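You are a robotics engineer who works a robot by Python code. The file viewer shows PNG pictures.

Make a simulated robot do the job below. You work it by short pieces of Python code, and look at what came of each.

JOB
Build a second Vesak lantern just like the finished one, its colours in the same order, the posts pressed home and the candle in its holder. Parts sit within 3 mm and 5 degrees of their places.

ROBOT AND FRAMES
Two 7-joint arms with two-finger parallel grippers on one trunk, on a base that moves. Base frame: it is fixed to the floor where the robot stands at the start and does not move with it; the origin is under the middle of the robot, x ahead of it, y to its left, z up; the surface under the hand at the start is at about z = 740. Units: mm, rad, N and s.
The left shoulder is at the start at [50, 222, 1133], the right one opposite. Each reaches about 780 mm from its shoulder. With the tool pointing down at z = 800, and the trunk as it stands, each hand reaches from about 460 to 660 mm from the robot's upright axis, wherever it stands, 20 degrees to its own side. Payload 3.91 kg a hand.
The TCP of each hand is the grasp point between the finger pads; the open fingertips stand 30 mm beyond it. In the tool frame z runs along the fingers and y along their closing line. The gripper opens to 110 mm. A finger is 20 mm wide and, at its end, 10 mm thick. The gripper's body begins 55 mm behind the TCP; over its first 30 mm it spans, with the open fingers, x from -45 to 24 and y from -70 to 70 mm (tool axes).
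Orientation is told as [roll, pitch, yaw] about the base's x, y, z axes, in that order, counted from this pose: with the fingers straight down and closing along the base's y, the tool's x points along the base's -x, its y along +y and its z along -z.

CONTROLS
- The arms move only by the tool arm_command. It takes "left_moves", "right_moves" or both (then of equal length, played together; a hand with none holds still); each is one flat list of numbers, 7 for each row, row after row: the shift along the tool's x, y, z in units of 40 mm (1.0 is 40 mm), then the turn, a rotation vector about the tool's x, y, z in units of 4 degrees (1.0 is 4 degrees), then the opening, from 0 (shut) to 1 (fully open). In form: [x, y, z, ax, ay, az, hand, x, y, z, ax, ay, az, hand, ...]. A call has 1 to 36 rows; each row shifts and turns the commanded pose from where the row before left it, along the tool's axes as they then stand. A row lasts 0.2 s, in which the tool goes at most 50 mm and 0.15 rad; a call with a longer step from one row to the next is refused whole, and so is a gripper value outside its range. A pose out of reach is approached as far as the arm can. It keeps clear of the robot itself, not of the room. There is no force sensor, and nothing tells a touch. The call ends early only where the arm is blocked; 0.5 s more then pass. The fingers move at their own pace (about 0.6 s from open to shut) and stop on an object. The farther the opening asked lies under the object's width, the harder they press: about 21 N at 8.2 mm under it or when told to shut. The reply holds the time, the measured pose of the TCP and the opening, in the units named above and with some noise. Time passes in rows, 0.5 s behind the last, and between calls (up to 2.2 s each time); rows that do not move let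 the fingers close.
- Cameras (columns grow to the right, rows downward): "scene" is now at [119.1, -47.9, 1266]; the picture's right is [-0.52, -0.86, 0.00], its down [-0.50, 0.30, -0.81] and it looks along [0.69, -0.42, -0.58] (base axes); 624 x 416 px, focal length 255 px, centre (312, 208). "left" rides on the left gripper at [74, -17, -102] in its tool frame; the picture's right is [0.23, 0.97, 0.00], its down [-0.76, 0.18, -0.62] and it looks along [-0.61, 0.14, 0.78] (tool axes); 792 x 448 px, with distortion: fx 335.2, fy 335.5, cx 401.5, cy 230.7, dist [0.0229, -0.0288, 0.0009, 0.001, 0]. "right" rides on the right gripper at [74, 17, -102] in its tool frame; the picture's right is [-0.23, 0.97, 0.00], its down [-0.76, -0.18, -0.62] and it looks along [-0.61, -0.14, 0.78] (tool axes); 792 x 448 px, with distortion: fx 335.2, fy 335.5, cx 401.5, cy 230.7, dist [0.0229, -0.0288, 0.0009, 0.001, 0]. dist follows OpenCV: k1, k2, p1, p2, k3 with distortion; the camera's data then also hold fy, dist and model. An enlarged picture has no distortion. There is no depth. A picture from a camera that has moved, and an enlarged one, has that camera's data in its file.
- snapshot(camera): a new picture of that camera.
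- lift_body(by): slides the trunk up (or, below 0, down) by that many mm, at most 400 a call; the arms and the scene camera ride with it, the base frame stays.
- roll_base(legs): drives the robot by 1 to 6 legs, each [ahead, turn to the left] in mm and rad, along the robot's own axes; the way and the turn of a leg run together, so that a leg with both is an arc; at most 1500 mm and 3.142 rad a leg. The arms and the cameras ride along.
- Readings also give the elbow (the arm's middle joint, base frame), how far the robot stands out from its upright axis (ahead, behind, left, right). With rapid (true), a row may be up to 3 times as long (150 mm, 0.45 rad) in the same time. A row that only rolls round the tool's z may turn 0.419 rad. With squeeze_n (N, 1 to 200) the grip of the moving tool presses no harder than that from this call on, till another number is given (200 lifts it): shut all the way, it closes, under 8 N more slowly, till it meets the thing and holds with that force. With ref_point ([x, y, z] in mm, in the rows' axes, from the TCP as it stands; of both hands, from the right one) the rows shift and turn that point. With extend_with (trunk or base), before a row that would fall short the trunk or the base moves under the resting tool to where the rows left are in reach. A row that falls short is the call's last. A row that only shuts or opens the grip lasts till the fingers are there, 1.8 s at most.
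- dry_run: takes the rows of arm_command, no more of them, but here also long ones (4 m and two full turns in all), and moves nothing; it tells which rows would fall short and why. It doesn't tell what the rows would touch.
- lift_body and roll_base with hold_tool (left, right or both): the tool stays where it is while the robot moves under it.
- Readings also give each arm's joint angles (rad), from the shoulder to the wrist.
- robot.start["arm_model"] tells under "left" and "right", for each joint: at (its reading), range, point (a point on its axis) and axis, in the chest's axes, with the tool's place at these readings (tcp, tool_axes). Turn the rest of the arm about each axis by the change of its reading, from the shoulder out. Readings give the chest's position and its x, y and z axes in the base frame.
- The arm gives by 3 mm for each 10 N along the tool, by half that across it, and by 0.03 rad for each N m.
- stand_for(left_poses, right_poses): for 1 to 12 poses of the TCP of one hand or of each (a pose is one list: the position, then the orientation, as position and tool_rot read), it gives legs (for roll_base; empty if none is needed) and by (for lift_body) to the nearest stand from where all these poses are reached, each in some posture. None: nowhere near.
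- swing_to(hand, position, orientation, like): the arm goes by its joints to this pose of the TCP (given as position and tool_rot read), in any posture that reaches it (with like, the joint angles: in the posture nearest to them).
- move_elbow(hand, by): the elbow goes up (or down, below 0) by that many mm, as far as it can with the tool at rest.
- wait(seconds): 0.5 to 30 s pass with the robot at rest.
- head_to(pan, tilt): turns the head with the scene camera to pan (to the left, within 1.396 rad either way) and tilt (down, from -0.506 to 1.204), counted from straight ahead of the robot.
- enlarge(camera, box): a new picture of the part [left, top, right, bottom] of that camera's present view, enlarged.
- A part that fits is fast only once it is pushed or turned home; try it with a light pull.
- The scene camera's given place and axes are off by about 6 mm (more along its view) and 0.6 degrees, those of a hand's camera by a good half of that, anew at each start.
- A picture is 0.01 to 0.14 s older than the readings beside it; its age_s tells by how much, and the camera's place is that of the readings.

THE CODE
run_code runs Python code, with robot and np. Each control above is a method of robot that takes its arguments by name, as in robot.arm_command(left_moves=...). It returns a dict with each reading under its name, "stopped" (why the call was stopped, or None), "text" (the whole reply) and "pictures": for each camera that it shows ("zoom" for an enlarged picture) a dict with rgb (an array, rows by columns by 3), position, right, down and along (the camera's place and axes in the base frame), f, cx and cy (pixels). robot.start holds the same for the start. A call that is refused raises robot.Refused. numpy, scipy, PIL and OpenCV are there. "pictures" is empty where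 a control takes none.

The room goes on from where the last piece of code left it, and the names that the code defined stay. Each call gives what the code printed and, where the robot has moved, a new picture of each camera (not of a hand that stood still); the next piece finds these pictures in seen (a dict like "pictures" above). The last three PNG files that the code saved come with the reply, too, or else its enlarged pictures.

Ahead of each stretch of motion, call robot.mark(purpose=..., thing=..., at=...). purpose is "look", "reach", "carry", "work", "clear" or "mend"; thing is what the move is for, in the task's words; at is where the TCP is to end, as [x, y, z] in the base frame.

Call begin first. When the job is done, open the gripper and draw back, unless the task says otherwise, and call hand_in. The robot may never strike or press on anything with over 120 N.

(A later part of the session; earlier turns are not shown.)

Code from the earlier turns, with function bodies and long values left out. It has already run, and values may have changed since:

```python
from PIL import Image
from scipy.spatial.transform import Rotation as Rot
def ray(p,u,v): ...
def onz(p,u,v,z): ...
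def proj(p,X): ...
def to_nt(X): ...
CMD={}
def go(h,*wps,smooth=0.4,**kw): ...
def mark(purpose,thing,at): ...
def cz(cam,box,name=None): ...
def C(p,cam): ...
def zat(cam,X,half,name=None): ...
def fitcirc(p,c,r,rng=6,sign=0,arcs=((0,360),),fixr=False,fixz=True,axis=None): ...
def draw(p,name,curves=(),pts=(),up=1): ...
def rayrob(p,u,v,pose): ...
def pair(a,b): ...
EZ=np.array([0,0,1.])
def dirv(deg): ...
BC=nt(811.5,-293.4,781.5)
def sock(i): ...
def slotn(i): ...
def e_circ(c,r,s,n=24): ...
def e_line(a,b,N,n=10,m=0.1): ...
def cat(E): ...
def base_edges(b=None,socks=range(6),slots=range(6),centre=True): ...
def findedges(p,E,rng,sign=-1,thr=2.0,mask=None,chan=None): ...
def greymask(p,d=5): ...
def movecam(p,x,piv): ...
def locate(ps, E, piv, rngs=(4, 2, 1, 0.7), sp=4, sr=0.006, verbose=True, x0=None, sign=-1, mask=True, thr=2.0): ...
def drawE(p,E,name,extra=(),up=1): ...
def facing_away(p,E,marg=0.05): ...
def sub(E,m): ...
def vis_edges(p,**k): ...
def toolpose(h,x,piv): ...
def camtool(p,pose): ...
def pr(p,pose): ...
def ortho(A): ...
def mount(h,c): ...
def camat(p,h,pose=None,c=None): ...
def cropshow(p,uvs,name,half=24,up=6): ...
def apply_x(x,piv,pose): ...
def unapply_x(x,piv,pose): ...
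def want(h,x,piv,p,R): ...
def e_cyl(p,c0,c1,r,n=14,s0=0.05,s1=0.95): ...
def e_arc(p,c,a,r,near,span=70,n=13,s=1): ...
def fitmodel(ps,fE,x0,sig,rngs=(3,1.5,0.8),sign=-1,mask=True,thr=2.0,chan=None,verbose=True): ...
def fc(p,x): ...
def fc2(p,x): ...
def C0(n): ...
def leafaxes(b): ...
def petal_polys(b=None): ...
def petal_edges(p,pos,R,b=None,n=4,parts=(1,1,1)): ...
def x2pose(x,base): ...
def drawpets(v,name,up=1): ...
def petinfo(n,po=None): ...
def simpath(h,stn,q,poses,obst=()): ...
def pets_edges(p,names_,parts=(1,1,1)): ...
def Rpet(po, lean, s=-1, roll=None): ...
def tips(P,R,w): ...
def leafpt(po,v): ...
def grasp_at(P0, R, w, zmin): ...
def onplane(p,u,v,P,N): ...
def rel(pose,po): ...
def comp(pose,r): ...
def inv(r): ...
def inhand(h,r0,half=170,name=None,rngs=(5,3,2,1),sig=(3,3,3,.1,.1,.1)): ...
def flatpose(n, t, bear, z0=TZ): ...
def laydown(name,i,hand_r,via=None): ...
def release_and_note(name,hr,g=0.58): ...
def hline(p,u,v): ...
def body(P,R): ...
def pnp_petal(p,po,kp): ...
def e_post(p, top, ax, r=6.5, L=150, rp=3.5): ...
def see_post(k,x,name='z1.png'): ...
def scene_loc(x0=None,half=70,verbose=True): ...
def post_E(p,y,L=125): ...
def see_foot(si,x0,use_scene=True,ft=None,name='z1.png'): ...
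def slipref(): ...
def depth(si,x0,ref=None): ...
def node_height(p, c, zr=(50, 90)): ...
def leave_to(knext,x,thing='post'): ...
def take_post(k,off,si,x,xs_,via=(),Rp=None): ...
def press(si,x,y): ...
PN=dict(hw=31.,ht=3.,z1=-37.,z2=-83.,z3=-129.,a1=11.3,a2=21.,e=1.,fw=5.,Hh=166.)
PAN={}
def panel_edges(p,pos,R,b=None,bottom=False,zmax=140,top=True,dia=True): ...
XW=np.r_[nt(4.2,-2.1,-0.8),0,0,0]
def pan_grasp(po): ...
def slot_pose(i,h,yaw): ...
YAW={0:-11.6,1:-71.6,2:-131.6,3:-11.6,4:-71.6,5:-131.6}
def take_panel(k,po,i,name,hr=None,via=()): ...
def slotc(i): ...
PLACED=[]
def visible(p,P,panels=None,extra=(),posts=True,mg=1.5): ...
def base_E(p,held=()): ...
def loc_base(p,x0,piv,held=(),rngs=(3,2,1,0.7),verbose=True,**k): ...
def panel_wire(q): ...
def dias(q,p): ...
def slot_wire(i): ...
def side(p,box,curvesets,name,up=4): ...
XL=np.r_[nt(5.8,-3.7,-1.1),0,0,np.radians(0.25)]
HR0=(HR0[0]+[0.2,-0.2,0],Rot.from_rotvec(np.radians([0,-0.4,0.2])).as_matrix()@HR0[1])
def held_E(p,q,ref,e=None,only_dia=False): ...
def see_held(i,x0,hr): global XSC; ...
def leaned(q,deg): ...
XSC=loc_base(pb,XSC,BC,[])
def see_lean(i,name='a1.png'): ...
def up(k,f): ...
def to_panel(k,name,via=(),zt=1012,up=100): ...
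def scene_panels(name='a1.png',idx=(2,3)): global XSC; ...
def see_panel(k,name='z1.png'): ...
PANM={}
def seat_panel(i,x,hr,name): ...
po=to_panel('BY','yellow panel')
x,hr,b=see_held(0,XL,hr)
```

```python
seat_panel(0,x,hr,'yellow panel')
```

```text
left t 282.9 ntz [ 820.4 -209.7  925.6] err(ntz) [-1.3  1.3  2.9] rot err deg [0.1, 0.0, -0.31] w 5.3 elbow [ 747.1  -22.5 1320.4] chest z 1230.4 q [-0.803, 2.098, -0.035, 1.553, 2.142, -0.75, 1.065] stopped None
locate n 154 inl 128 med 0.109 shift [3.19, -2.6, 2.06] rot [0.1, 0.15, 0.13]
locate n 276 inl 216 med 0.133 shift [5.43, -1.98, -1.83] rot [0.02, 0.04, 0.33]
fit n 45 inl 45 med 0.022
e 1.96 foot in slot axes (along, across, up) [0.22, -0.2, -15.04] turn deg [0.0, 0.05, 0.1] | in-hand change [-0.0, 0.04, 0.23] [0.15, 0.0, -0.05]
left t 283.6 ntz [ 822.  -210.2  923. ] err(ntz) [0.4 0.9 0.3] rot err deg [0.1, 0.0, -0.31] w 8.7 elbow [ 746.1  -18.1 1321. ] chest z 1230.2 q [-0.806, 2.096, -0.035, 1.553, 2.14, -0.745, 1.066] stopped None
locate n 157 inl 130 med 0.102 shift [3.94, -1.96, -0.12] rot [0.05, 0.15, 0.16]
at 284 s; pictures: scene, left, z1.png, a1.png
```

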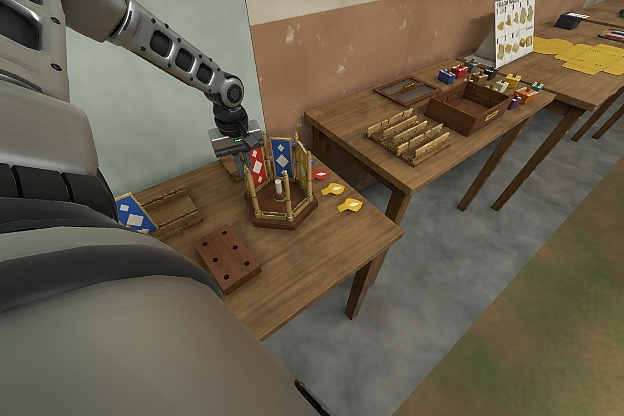

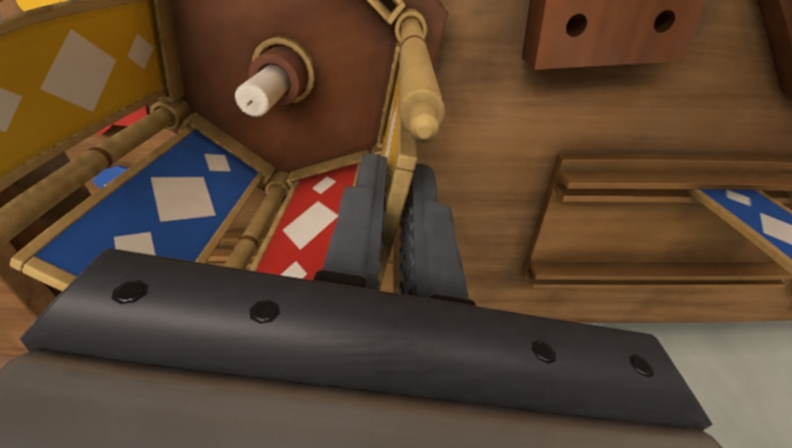

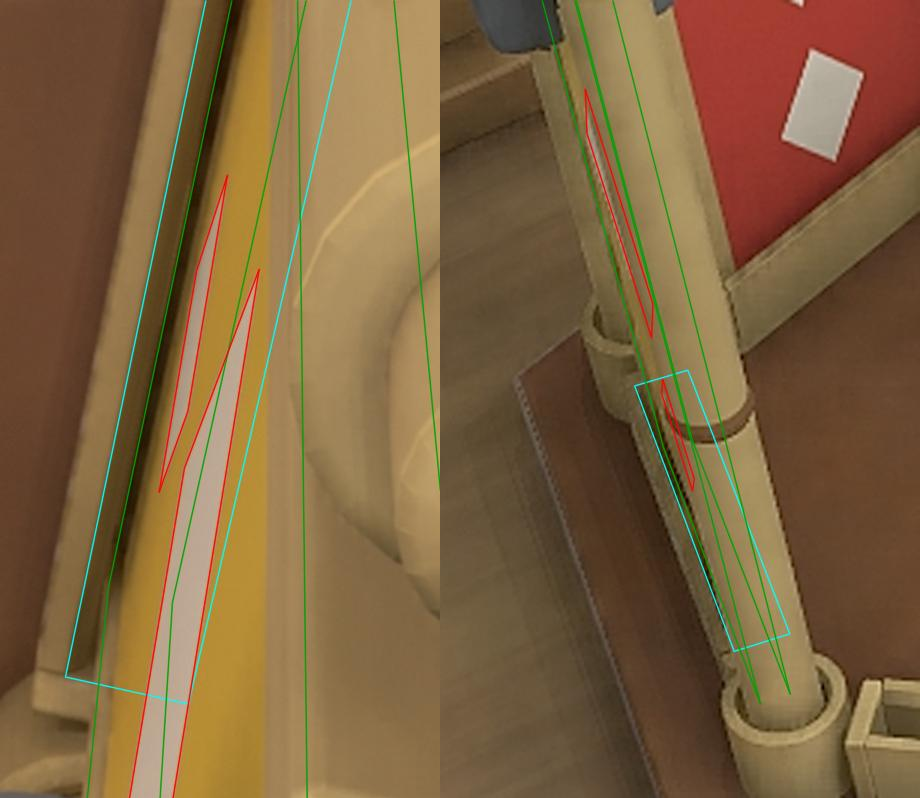

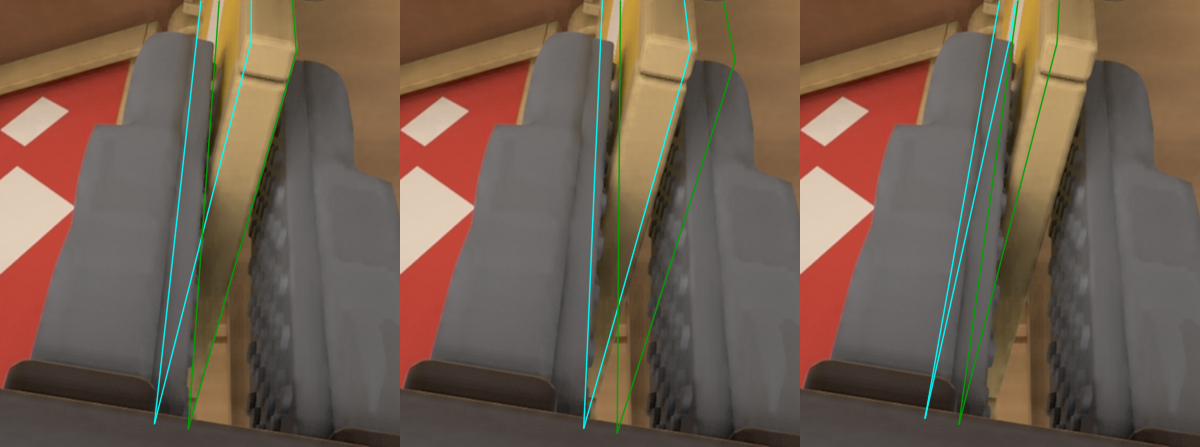

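```python
po=to_panel('FR','red panel',via=[(885,20,1012)])
```

```text
dry 26 every row is in reach
left t 289.0 ntz [898.  170.4 963.6] err(ntz) [1.6 0.5 1.1] rot err deg [-0.07, 0.05, -0.27] w 23.7 elbow [ 675.4  226.4 1326.8] chest z 1229.6 q [0.927, 2.22, -1.826, 1.464, 2.162, -0.927, -1.246] stopped None
lean change -1.8 score 73.0
fit n 33 inl 27 med 0.189
panel top moved [-5.4  1.2  0.3] up axis [-0.2, -0.14] was [1.5, -0.08]
at 289 s; pictures: scene, left, z3.png
```

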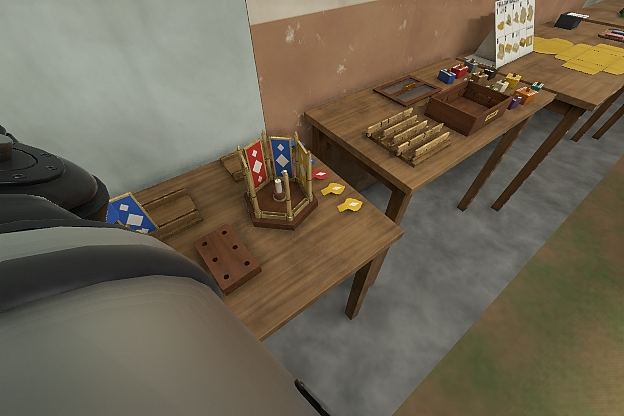

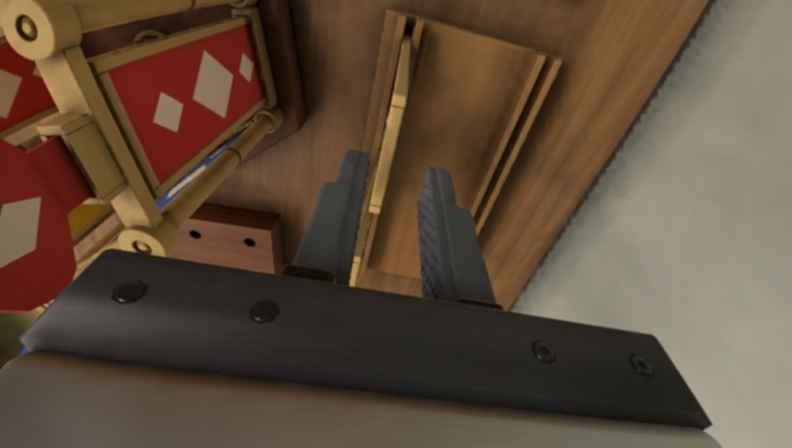

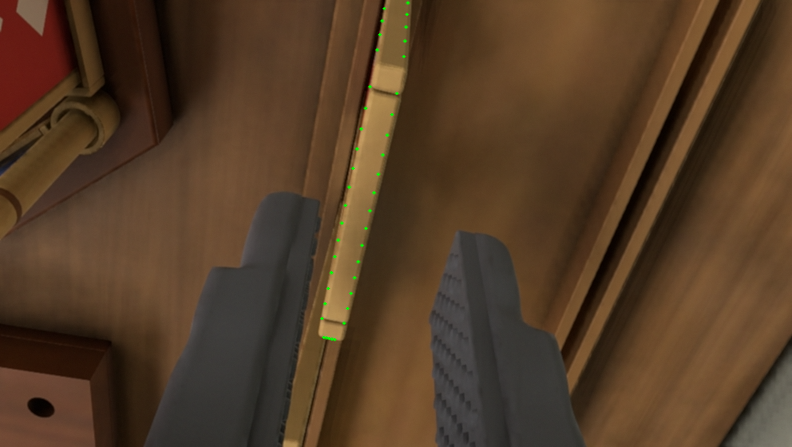

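```python
p=camat(seen['left'],'left',(np.zeros(3),np.eye(3)))
for uv in [(105,250),(655,335),(22,345),(710,427)]:
    d=ray(p,*uv) if ray.__code__.co_argcount==3 else ray(p,uv)
    d=np.ravel(d)[-3:]
    print(uv,[np.round(p['position']+d*(z-p['position'][2])/d[2],1) for z in (-55,-70,-85)])
pz=camat(seen['left'],'left',apply_x(XW,BC,CMD['left']))
for uv,z in [((27,20),947),((143,243),947),((60,128),959),((108,192),959)]:
    try: print(to_nt(onz(pz,*uv,z)))
    except Exception as e: print(to_nt(onz(pz,uv,z)))
print(to_nt(po[0]))
```

```text
(105, 250) [array([ 22.1, -56.9, -55. ]), array([ 39.1, -42.5, -70. ]), array([ 56.2, -28.1, -85. ])]
(655, 335) [array([ 22.3,  56.4, -55. ]), array([ 39.3,  33. , -70. ]), array([ 56.3,   9.7, -85. ])]
(22, 345) [array([-17.6, -88.9, -55. ]), array([ 12.7, -63.8, -70. ]), array([ 43. , -38.7, -85. ])]
(710, 427) [array([-17.7, 109.6, -55. ]), array([ 12.6,  68.5, -70. ]), array([ 42.9,  27.4, -85. ])]
[772.8 202.  947. ]
[794.2 113.5 947. ]
[786.1 172.9 959. ]
[796.1 150.  959. ]
[894.1 169.1 918.1]
at 289 s; pictures: none, as the robot has not moved
```

```python
PAN['FR']=PANM['FR']
HR1=(np.array([-1.5,-0.25,-5.3]),HR0[1])
take_panel('FR',po,4,'red panel',hr=HR1,via=[(870,10)])
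x,hr,b=see_held(4,XL,HR1)
```

```text
left t 290.5 ntz [889.6 173.4 914.1] err(ntz) [-0.4  2.2  1.2] rot err deg [-0.01, 0.03, -0.3] w 23.7 elbow [ 687.6  223.8 1303. ] chest z 1229.6 q [0.993, 2.154, -1.983, 1.468, 2.14, -0.766, -1.225] stopped None
left t 291.0 ntz [889.6 173.3 914. ] err(ntz) [-0.3  2.1  1.1] rot err deg [-0.01, 0.03, -0.3] w 5.4 elbow [ 687.6  223.8 1303. ] chest z 1229.6 q [0.993, 2.154, -1.983, 1.468, 2.14, -0.766, -1.223] stopped None
dry 28 every row is in reach
left t 296.9 ntz [ 728.9 -310.5  949.8] err(ntz) [-0.6  2.5  1.2] rot err deg [-0.07, 0.04, -0.2] w 5.4 elbow [ 717.8  -92.7 1325.5] chest z 1229.2 q [-0.991, 2.318, 0.314, 1.564, 2.107, -0.843, 0.347] stopped None
locate n 195 inl 144 med 0.146 shift [4.32, -2.95, 1.24] rot [0.23, 0.15, 0.07]
locate n 225 inl 169 med 0.121 shift [5.87, -1.91, -2.0] rot [-0.01, -0.06, 0.36]
fit n 103 inl 103 med 0.029
e 1.96 foot in slot axes (along, across, up) [1.43, 0.81, 8.33] turn deg [-0.08, -0.31, -0.06] | in-hand change [-0.12, 0.08, -1.15] [-0.15, -0.05, 0.11]
at 297 s; pictures: scene, left, z1.png
```

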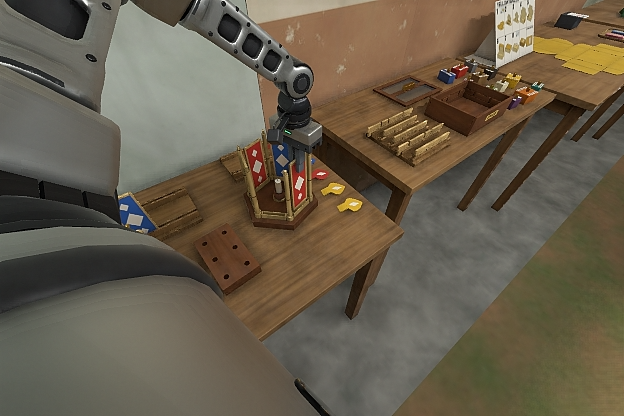

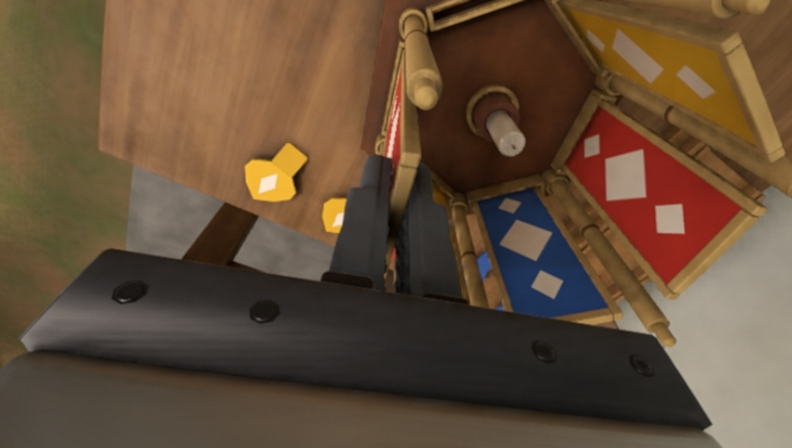

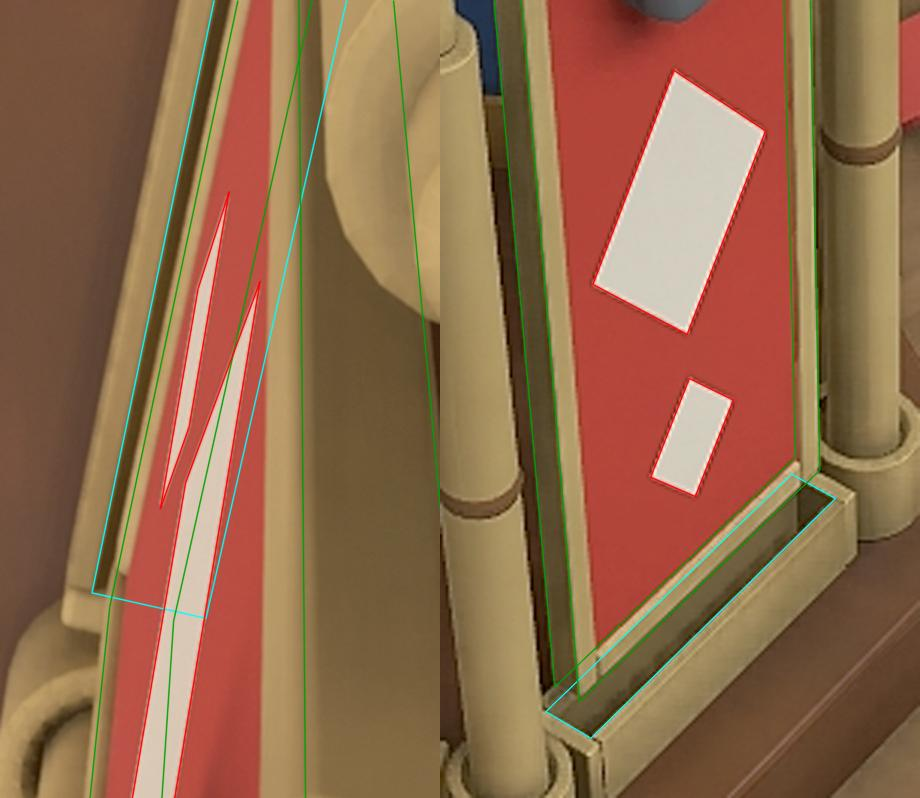

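```python
seat_panel(4,x,hr,'red panel')
```

```text
left t 298.6 ntz [ 729.7 -315.5  933. ] err(ntz) [-0.9 -2.2  9.7] rot err deg [-0.33, -0.55, -0.43] w 5.4 elbow [ 719.2 -101.4 1315.9] chest z 1227.3 q [-1.059, 2.334, 0.33, 1.531, 2.098, -0.799, 0.349] stopped None
locate n 44 inl 29 med 0.156 shift [4.87, -3.63, -1.38] rot [-0.09, 0.14, -0.06]
locate n 227 inl 157 med 0.168 shift [5.69, -1.84, -1.69] rot [-0.01, -0.05, 0.35]
fit n 45 inl 42 med 0.038
e 1.91 foot in slot axes (along, across, up) [-0.03, -0.75, -21.45] turn deg [0.02, 0.16, -0.23] | in-hand change [0.32, -0.26, -1.93] [-0.07, -0.14, -0.09]
left t 299.5 ntz [ 730.7 -311.5  925.5] err(ntz) [-0.   1.9  2.2] rot err deg [0.23, -0.06, 0.14] w 8.7 elbow [ 718.6 -100.7 1314.4] chest z 1228.1 q [-1.073, 2.328, 0.326, 1.536, 2.096, -0.784, 0.356] stopped None
locate n 183 inl 151 med 0.137 shift [3.81, -1.58, -0.15] rot [0.27, 0.09, 0.42]
at 300 s; pictures: scene, left, z1.png, a1.png
```

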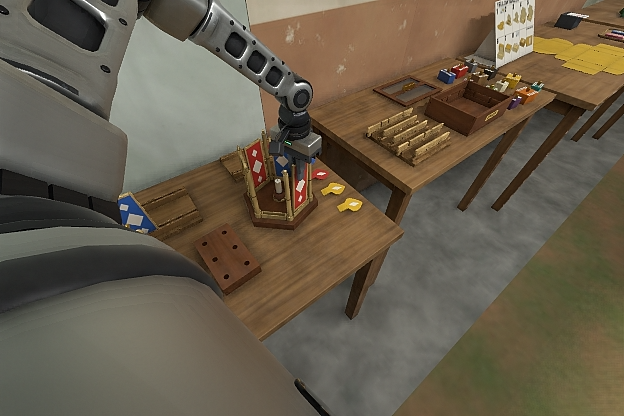

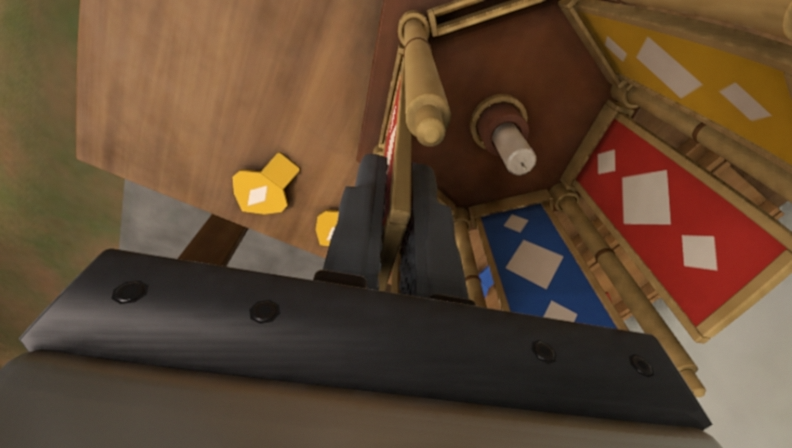

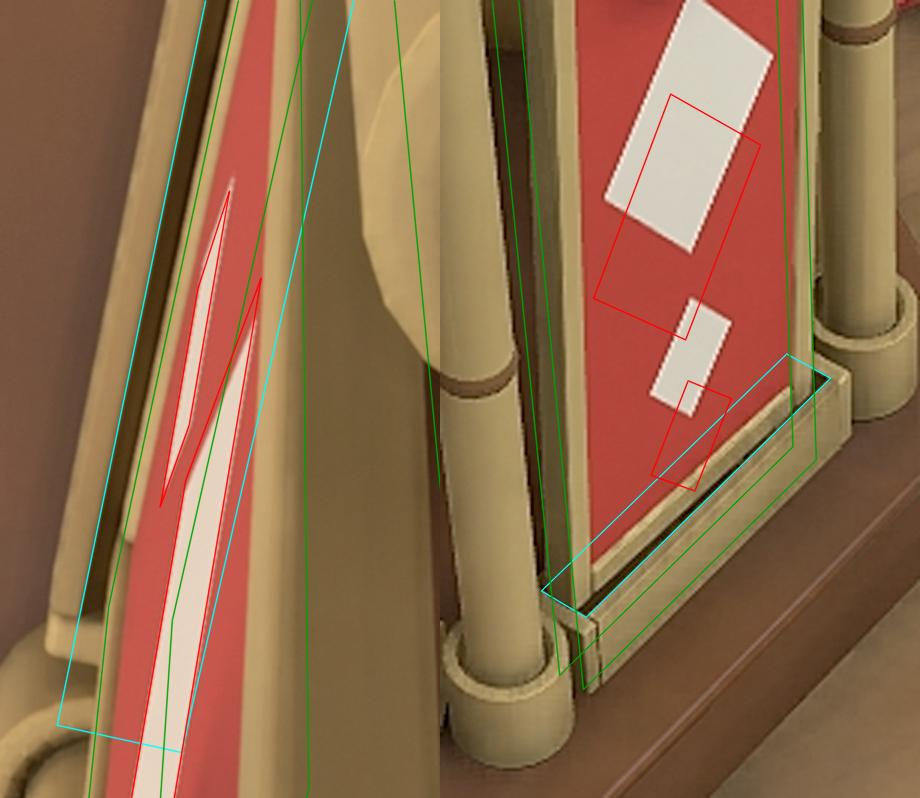

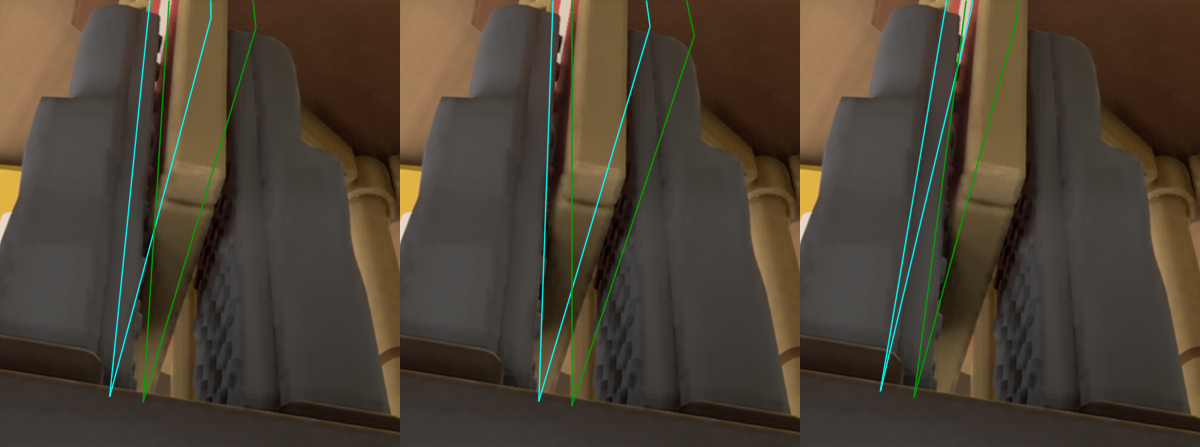

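```python
PLACED.pop()
i=4
ps=movecam(C(zat('scene',slotc(i)+[0,0,75],62),'scene'),XSC,BC)
Hh,W=ps['rgb'].shape[:2]
side(ps,[160,0,W-160,Hh],[[],[slot_wire(i)]+panel_wire(slot_pose(i,0,YAW[i]))],'a1.png',3)
pw=zat('left',slotc(i)*0.6+BC*0.4,230);xx=loc_base(camat(pw,'left'),XL,BC,[slot_pose(i,0,YAW[i])],sr=0.005)
pose=apply_x(xx,BC,CMD['left'])
ph=camat(zat('left',slotc(i)+[0,0,25],90),'left',pose)
side(ph,[250,0,550,447],[[],[slot_wire(i)]+panel_wire(slot_pose(i,0,YAW[i]))],'a2.png',3)
```

```text
locate n 180 inl 147 med 0.139 shift [3.8, -1.58, -0.14] rot [0.28, 0.09, 0.42]
at 300 s; pictures: a1.png, a2.png
```

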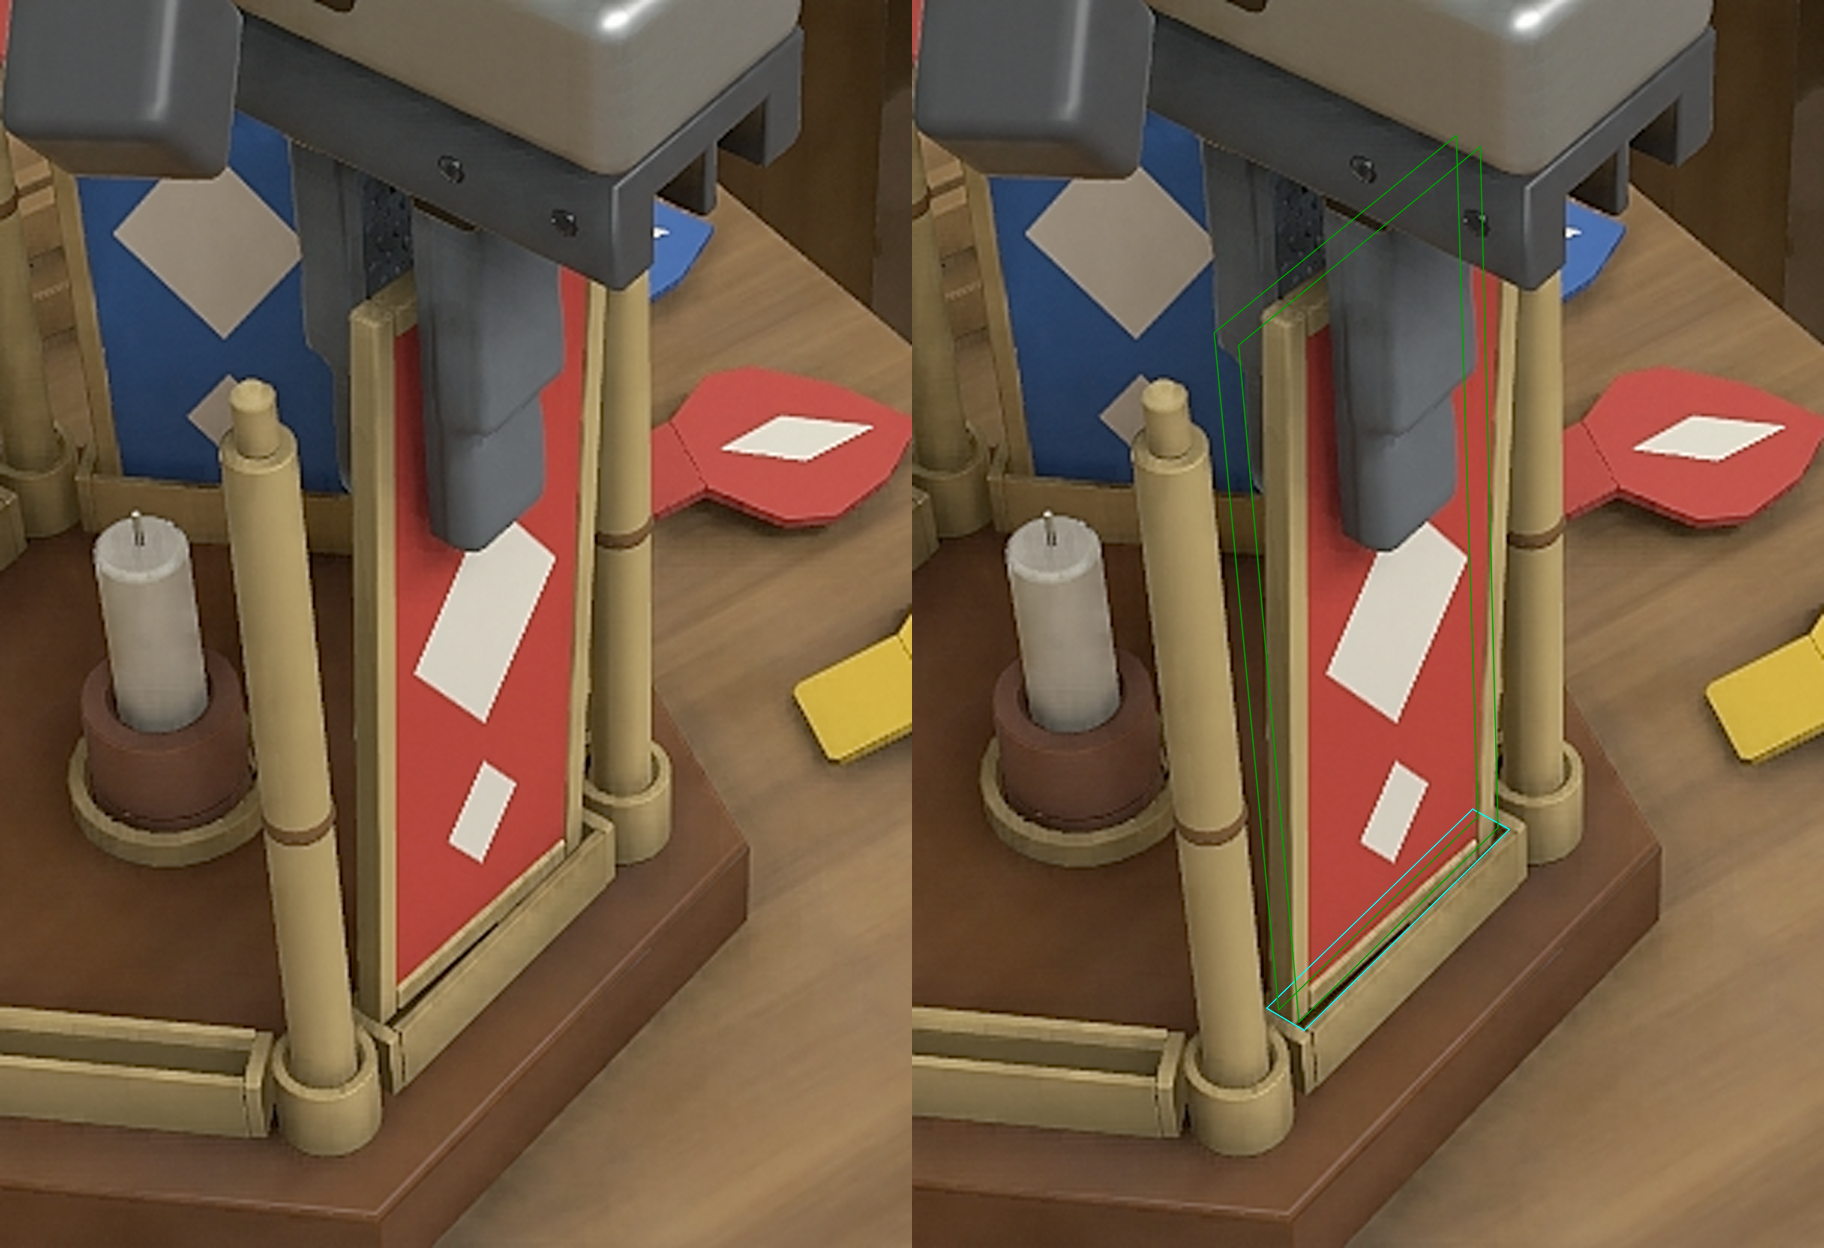

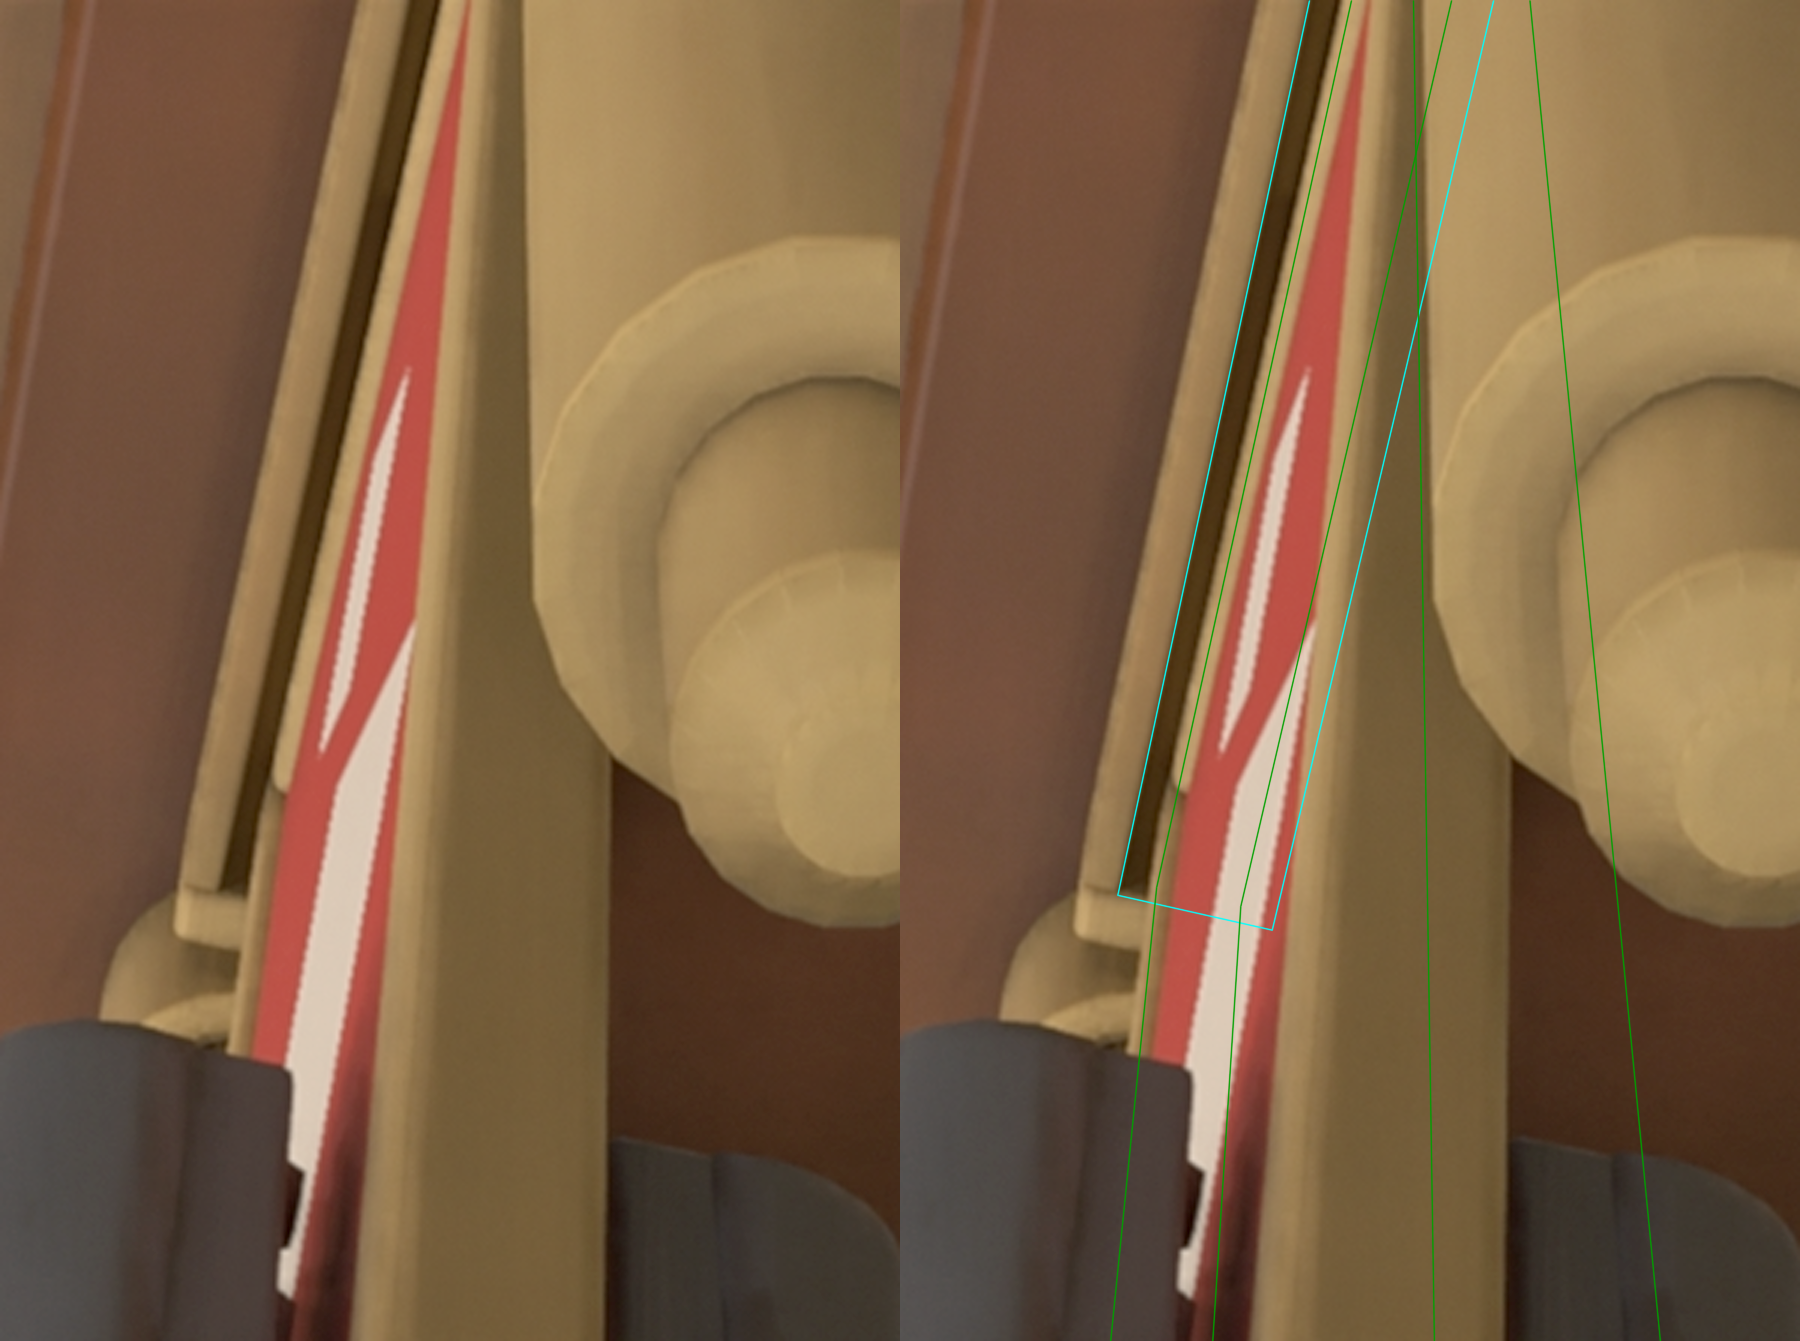

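```python
def fit_free(i,q0,pose,sg,rngs=(5,3,2,1.2,0.8,0.5),name='z1.png',hand=True):
    piv=slotc(i)
    ph=camat(zat('left',piv+[0,0,25],75),'left',pose)
    ps=movecam(C(zat('scene',piv+[0,0,60],52),'scene'),XSC,BC)
    c0=(q0[0]-q0[1][:,2]*100,q0[1]);Rl=q0[1]
    def mk(y): c=x2pose(np.r_[Rl@y[:3],Rl@y[3:6]],c0);return c[0]+c[1][:,2]*100,c[1]
    y=fitmodel([ps],lambda p,y:held_E(p,mk(y),q0,1.95,True),np.zeros(6),sg,rngs,sign=-1,chan=[.33,.33,.33],thr=3,mask=False)
    if hand: y=fitmodel([ph,ps],lambda p,y:held_E(p,mk(y),q0,1.95,True),y,sg,(1.2,0.8,0.5),sign=-1,chan=[.33,.33,.33],thr=3,mask=False)
    q=mk(y);tg=slot_pose(i,0,YAW[i]);e=rel(tg,q);b=e[0]-e[1][:,2]*PN['Hh']+[0,0,PN['Hh']]
    print('foot in slot axes',np.round(b,2).tolist(),'turn deg',np.round(np.degrees(Rot.from_matrix(e[1]).as_rotvec()),2).tolist())
    out=[]
    for p_,hw_,hh_,up_ in ((ph,110,200,2),(ps,80,133,3)):
        u,v=proj(p_,q[0]-q[1][:,2]*125)[0];Hh,W=p_['rgb'].shape[:2];u=int(np.clip(u,hw_,W-hw_));v=int(np.clip(v,hh_,Hh-hh_))
        side(p_,[u-hw_,v-hh_,u+hw_,v+hh_],[[slot_wire(i)]+panel_wire(q)+dias(q,p_)],'tmp.jpg',up_);out.append(np.array(Image.open('tmp.jpg'))[:798])
    Image.fromarray(np.hstack(out)).save(name)
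    return q
tg=slot_pose(4,0,YAW[4]);piv=tg[0]-166*EZ+tg[1][:,0]*32
Rr=Rot.from_rotvec(tg[1][:,1]*np.radians(-4)).as_matrix()
q0=(Rr@(tg[0]+tg[1][:,0]*1.2-piv)+piv,Rr@tg[1])
qf=fit_free(4,q0,pose,[2,0.5,2,.004,.03,.008])
print(rel(pose,qf)[0])
```

```text
fit n 53 inl 53 med 0.048
fit n 97 inl 97 med 0.03
foot in slot axes [2.01, -0.01, -2.5] turn deg [-0.52, -4.09, 0.08]
[-12.2  -1.7 -19.8]
at 300 s; pictures: z1.png
```

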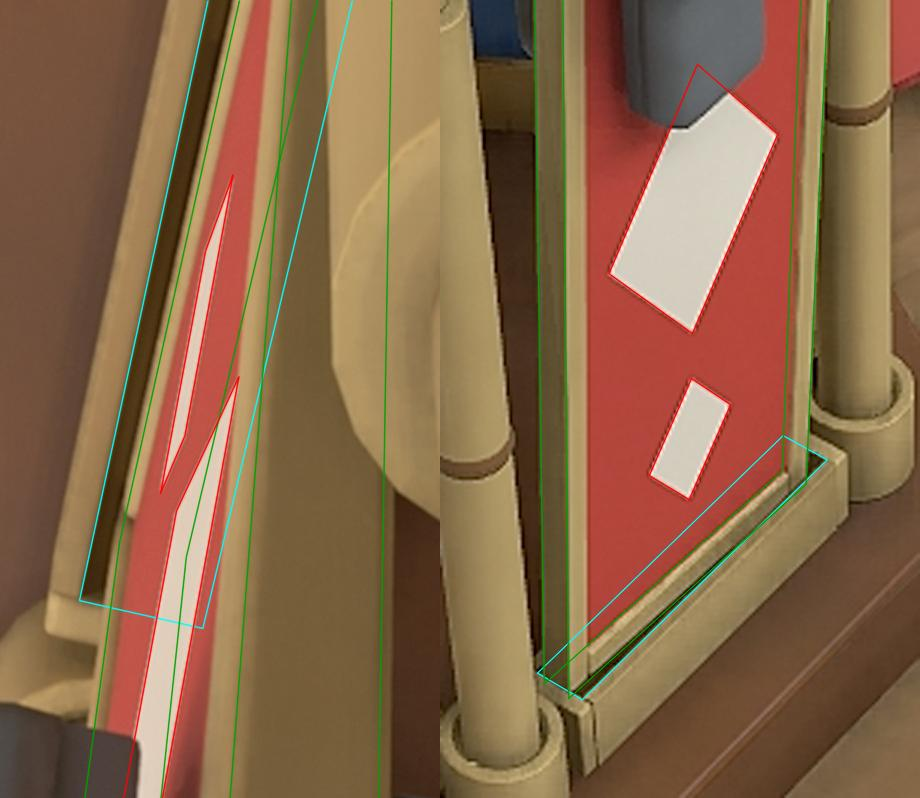

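```python
hrq=rel(pose,qf)
Ry=Rot.from_rotvec([0,np.radians(4.09),0]).as_matrix()
e=Rot.from_matrix(hrq[1]@HR0[1].T).as_rotvec();print(np.degrees(e))
hr2=(np.array([hrq[0][0],-0.25,hrq[0][2]]),Rot.from_rotvec([0,e[1],0]).as_matrix()@HR0[1])
P1,R1=unapply_x(xx,BC,comp(slot_pose(4,3,YAW[4]),inv(hr2)))
print(to_nt(P1),to_nt(CMD['left'][0]))
mark('mend','red panel',P1)
go('left',dict(g=0,T=0.1),smooth=0)
go('left',dict(p=CMD['left'][0]+[0,0,3.5],v=20),dict(p=P1,R=R1,v=20,w=0.12),smooth=0.2)
x,hr,b=see_held(4,xx,hr2)
```

```text
[-0.6  4.1  0.1]
[ 728.2 -305.3  928.3] [ 730.7 -313.4  923.3]
left t 300.1 ntz [ 730.7 -311.4  925.8] err(ntz) [0.1 1.9 2.5] rot err deg [0.12, -0.1, 0.14] w 5.4 elbow [ 718.6 -100.7 1314.4] chest z 1228.2 q [-1.073, 2.328, 0.326, 1.536, 2.096, -0.785, 0.356] stopped None
left t 301.5 ntz [ 727.1 -303.9  930. ] err(ntz) [-1.1  1.4  1.7] rot err deg [0.25, 0.14, -0.21] w 5.4 elbow [ 722.4  -88.9 1326. ] chest z 1229.2 q [-0.99, 2.316, 0.239, 1.641, 2.028, -0.675, 0.421] stopped None
locate n 191 inl 161 med 0.155 shift [3.67, -1.85, -0.32] rot [0.43, 0.23, 0.28]
locate n 226 inl 168 med 0.144 shift [5.83, -1.85, -2.05] rot [0.02, 0.02, 0.36]
fit n 79 inl 79 med 0.03
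e 1.96 foot in slot axes (along, across, up) [0.09, -0.09, 2.28] turn deg [-0.03, -0.17, -0.09] | in-hand change [0.16, 0.05, -0.68] [-0.12, 0.02, 0.05]
at 302 s; pictures: scene, left, z1.png
```

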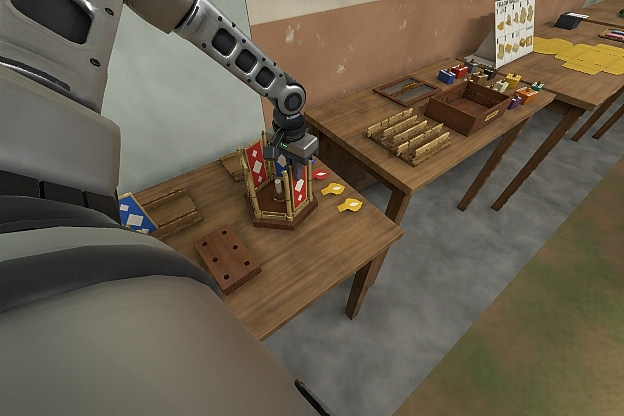

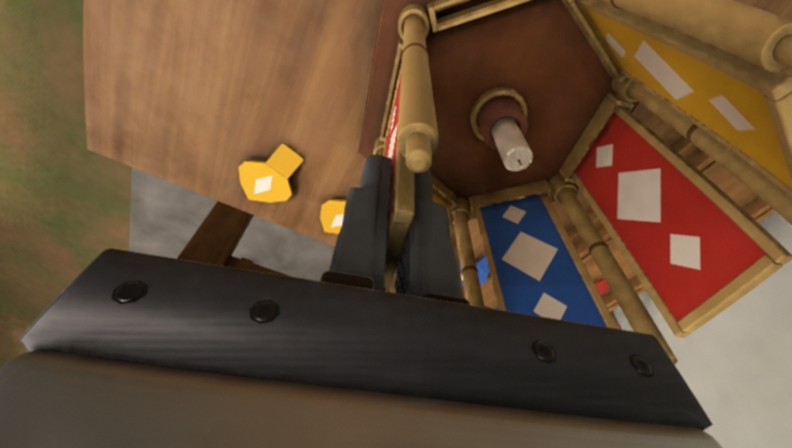

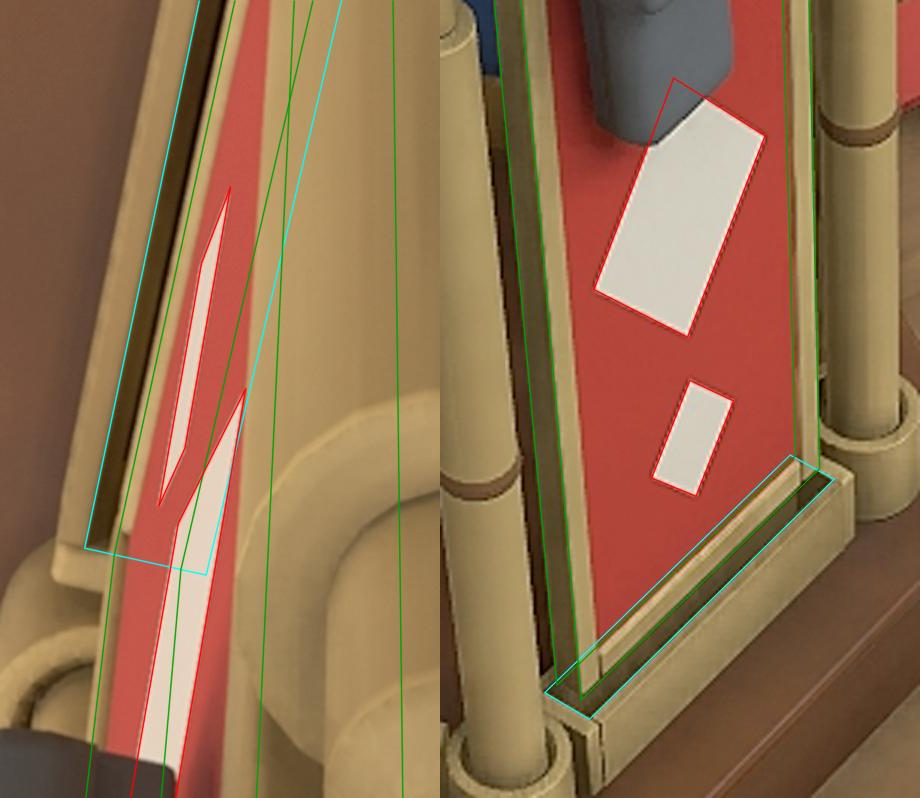

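```python
def finish_panel(i,x,hr,b,name,purpose='carry'):
    # foot is centred a little over the mouth: go straight down in two stages
    p0=CMD['left'][0].copy();h0=b[2]
    mark(purpose,name,p0-[0,0,h0+17])
    go('left',dict(p=p0-[0,0,h0+4.5],v=25),smooth=0.1)
    x2,hr2,b2=see_held(i,x,hr)
    if b2[2]>-3.0 or np.linalg.norm(hr2[0]-hr[0])>1.2: print('NOT ENTERED');return None
    go('left',dict(p=p0-[0,0,h0+4.5]-[0,0,b2[2]+17.0],v=32),smooth=0.1)
    x3,hr3,b3=see_held(i,x2+np.array([0,0,.7,0,0,0]),hr)
    return x3,hr3,b3
res=finish_panel(4,x,hr,b,'red panel','mend')
```

```text
left t 302.2 ntz [ 727.4 -303.5  923.1] err(ntz) [-0.8  1.8  1.5] rot err deg [0.25, 0.14, -0.21] w 5.4 elbow [ 720.3  -91.7 1322.1] chest z 1229.2 q [-1.014, 2.32, 0.244, 1.632, 2.025, -0.66, 0.424] stopped None
locate n 190 inl 150 med 0.158 shift [3.75, -1.7, -0.22] rot [0.42, 0.18, 0.18]
locate n 225 inl 159 med 0.173 shift [5.74, -1.8, -1.79] rot [0.03, 0.04, 0.36]
fit n 70 inl 70 med 0.019
e 1.97 foot in slot axes (along, across, up) [0.46, -0.14, -3.41] turn deg [-0.11, -0.07, -0.16] | in-hand change [0.27, 0.14, 1.06] [-0.02, 0.07, 0.03]
left t 303.1 ntz [ 727.2 -304.6  909.8] err(ntz) [-1.   0.7  1.8] rot err deg [0.1, 0.03, -0.32] w 5.4 elbow [ 721.7  -99.9 1310.6] chest z 1229.3 q [-1.059, 2.328, 0.255, 1.613, 2.018, -0.634, 0.429] stopped None
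locate n 182 inl 156 med 0.161 shift [4.09, -2.43, 0.86] rot [0.38, 0.14, 0.19]
locate n 219 inl 156 med 0.133 shift [5.77, -2.0, -2.23] rot [0.0, 0.01, 0.31]
fit n 71 inl 70 med 0.033
e 1.96 foot in slot axes (along, across, up) [-0.31, -0.24, -16.67] turn deg [-0.12, 0.0, -0.16] | in-hand change [0.27, 0.09, 0.35] [-0.01, 0.09, 0.03]
at 303 s; pictures: scene, left, z1.png
```

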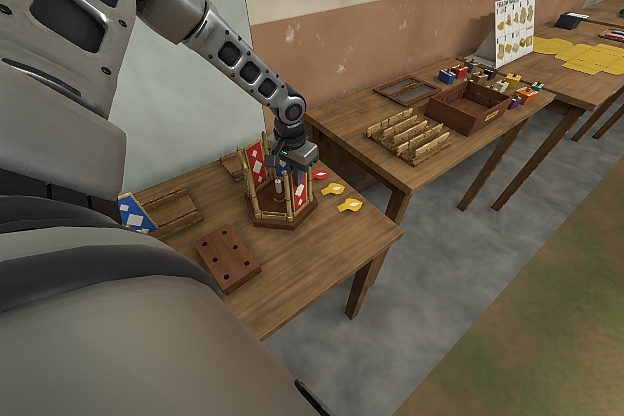

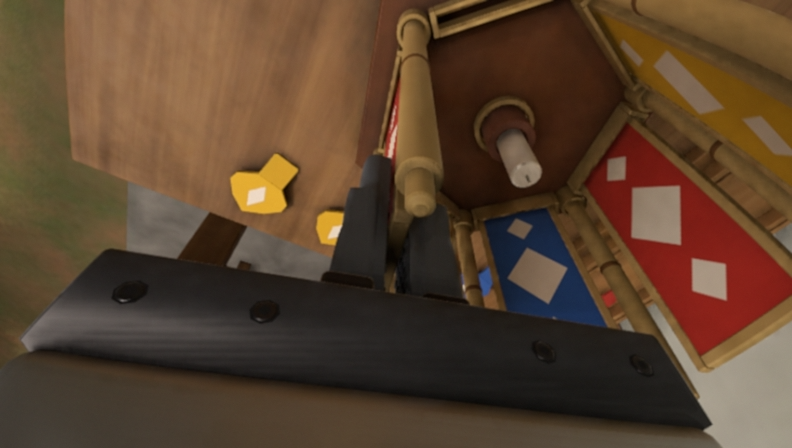

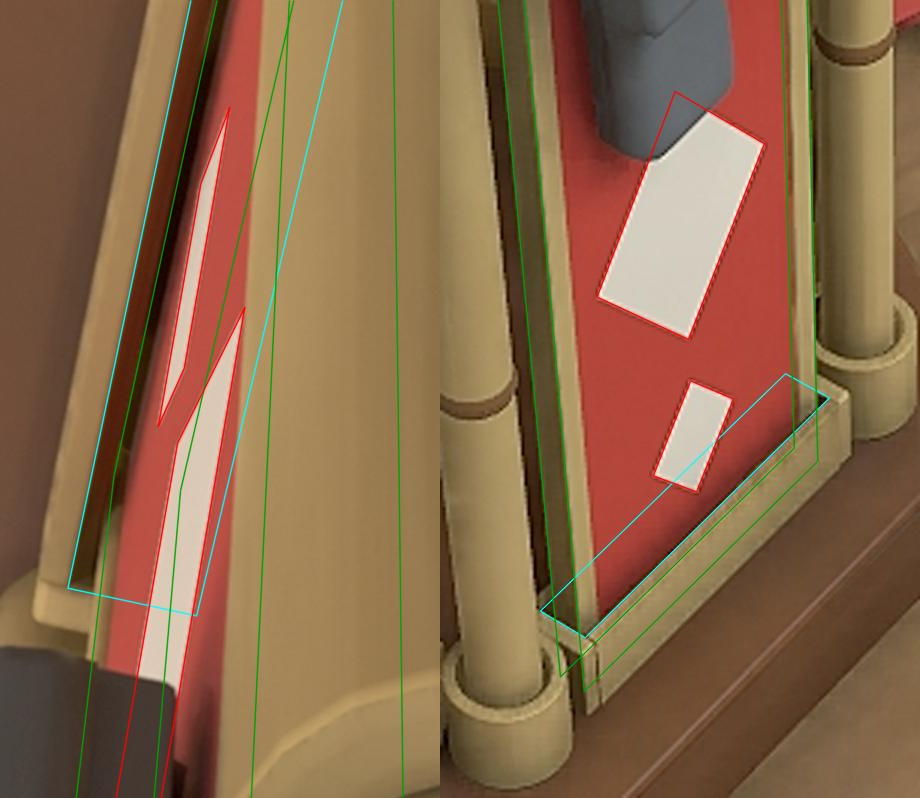

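```python
mark('clear','red panel',CMD['left'][0]+[0,0,90])
go('left',dict(g=8.7/110,T=0.1),smooth=0)
PLACED.append(slot_pose(4,-16,YAW[4]))
po=to_panel('FB','blue panel')
```

```text
left t 303.7 ntz [ 727.7 -302.4  909. ] err(ntz) [-0.5  2.9  1. ] rot err deg [0.14, -0.07, -0.37] w 8.7 elbow [ 719.2  -98.2 1313.5] chest z 1229.2 q [-1.059, 2.327, 0.253, 1.614, 2.016, -0.632, 0.429] stopped None
dry 21 every row is in reach
left t 308.1 ntz [888.6  75.8 962.3] err(ntz) [1.1 1.2 0.2] rot err deg [0.1, 0.19, -0.12] w 23.0 elbow [ 699.9  174.5 1352. ] chest z 1228.7 q [0.578, 2.152, -1.541, 1.66, 2.161, -0.745, -0.956] stopped None
lean change -1.6 score 31.5
fit n 16 inl 10 med 0.277
panel top moved [-4.2  0.1 -0.3] up axis [-3.01, -0.18] was [-1.56, -0.11]
at 308 s; pictures: scene, left, z3.png
```

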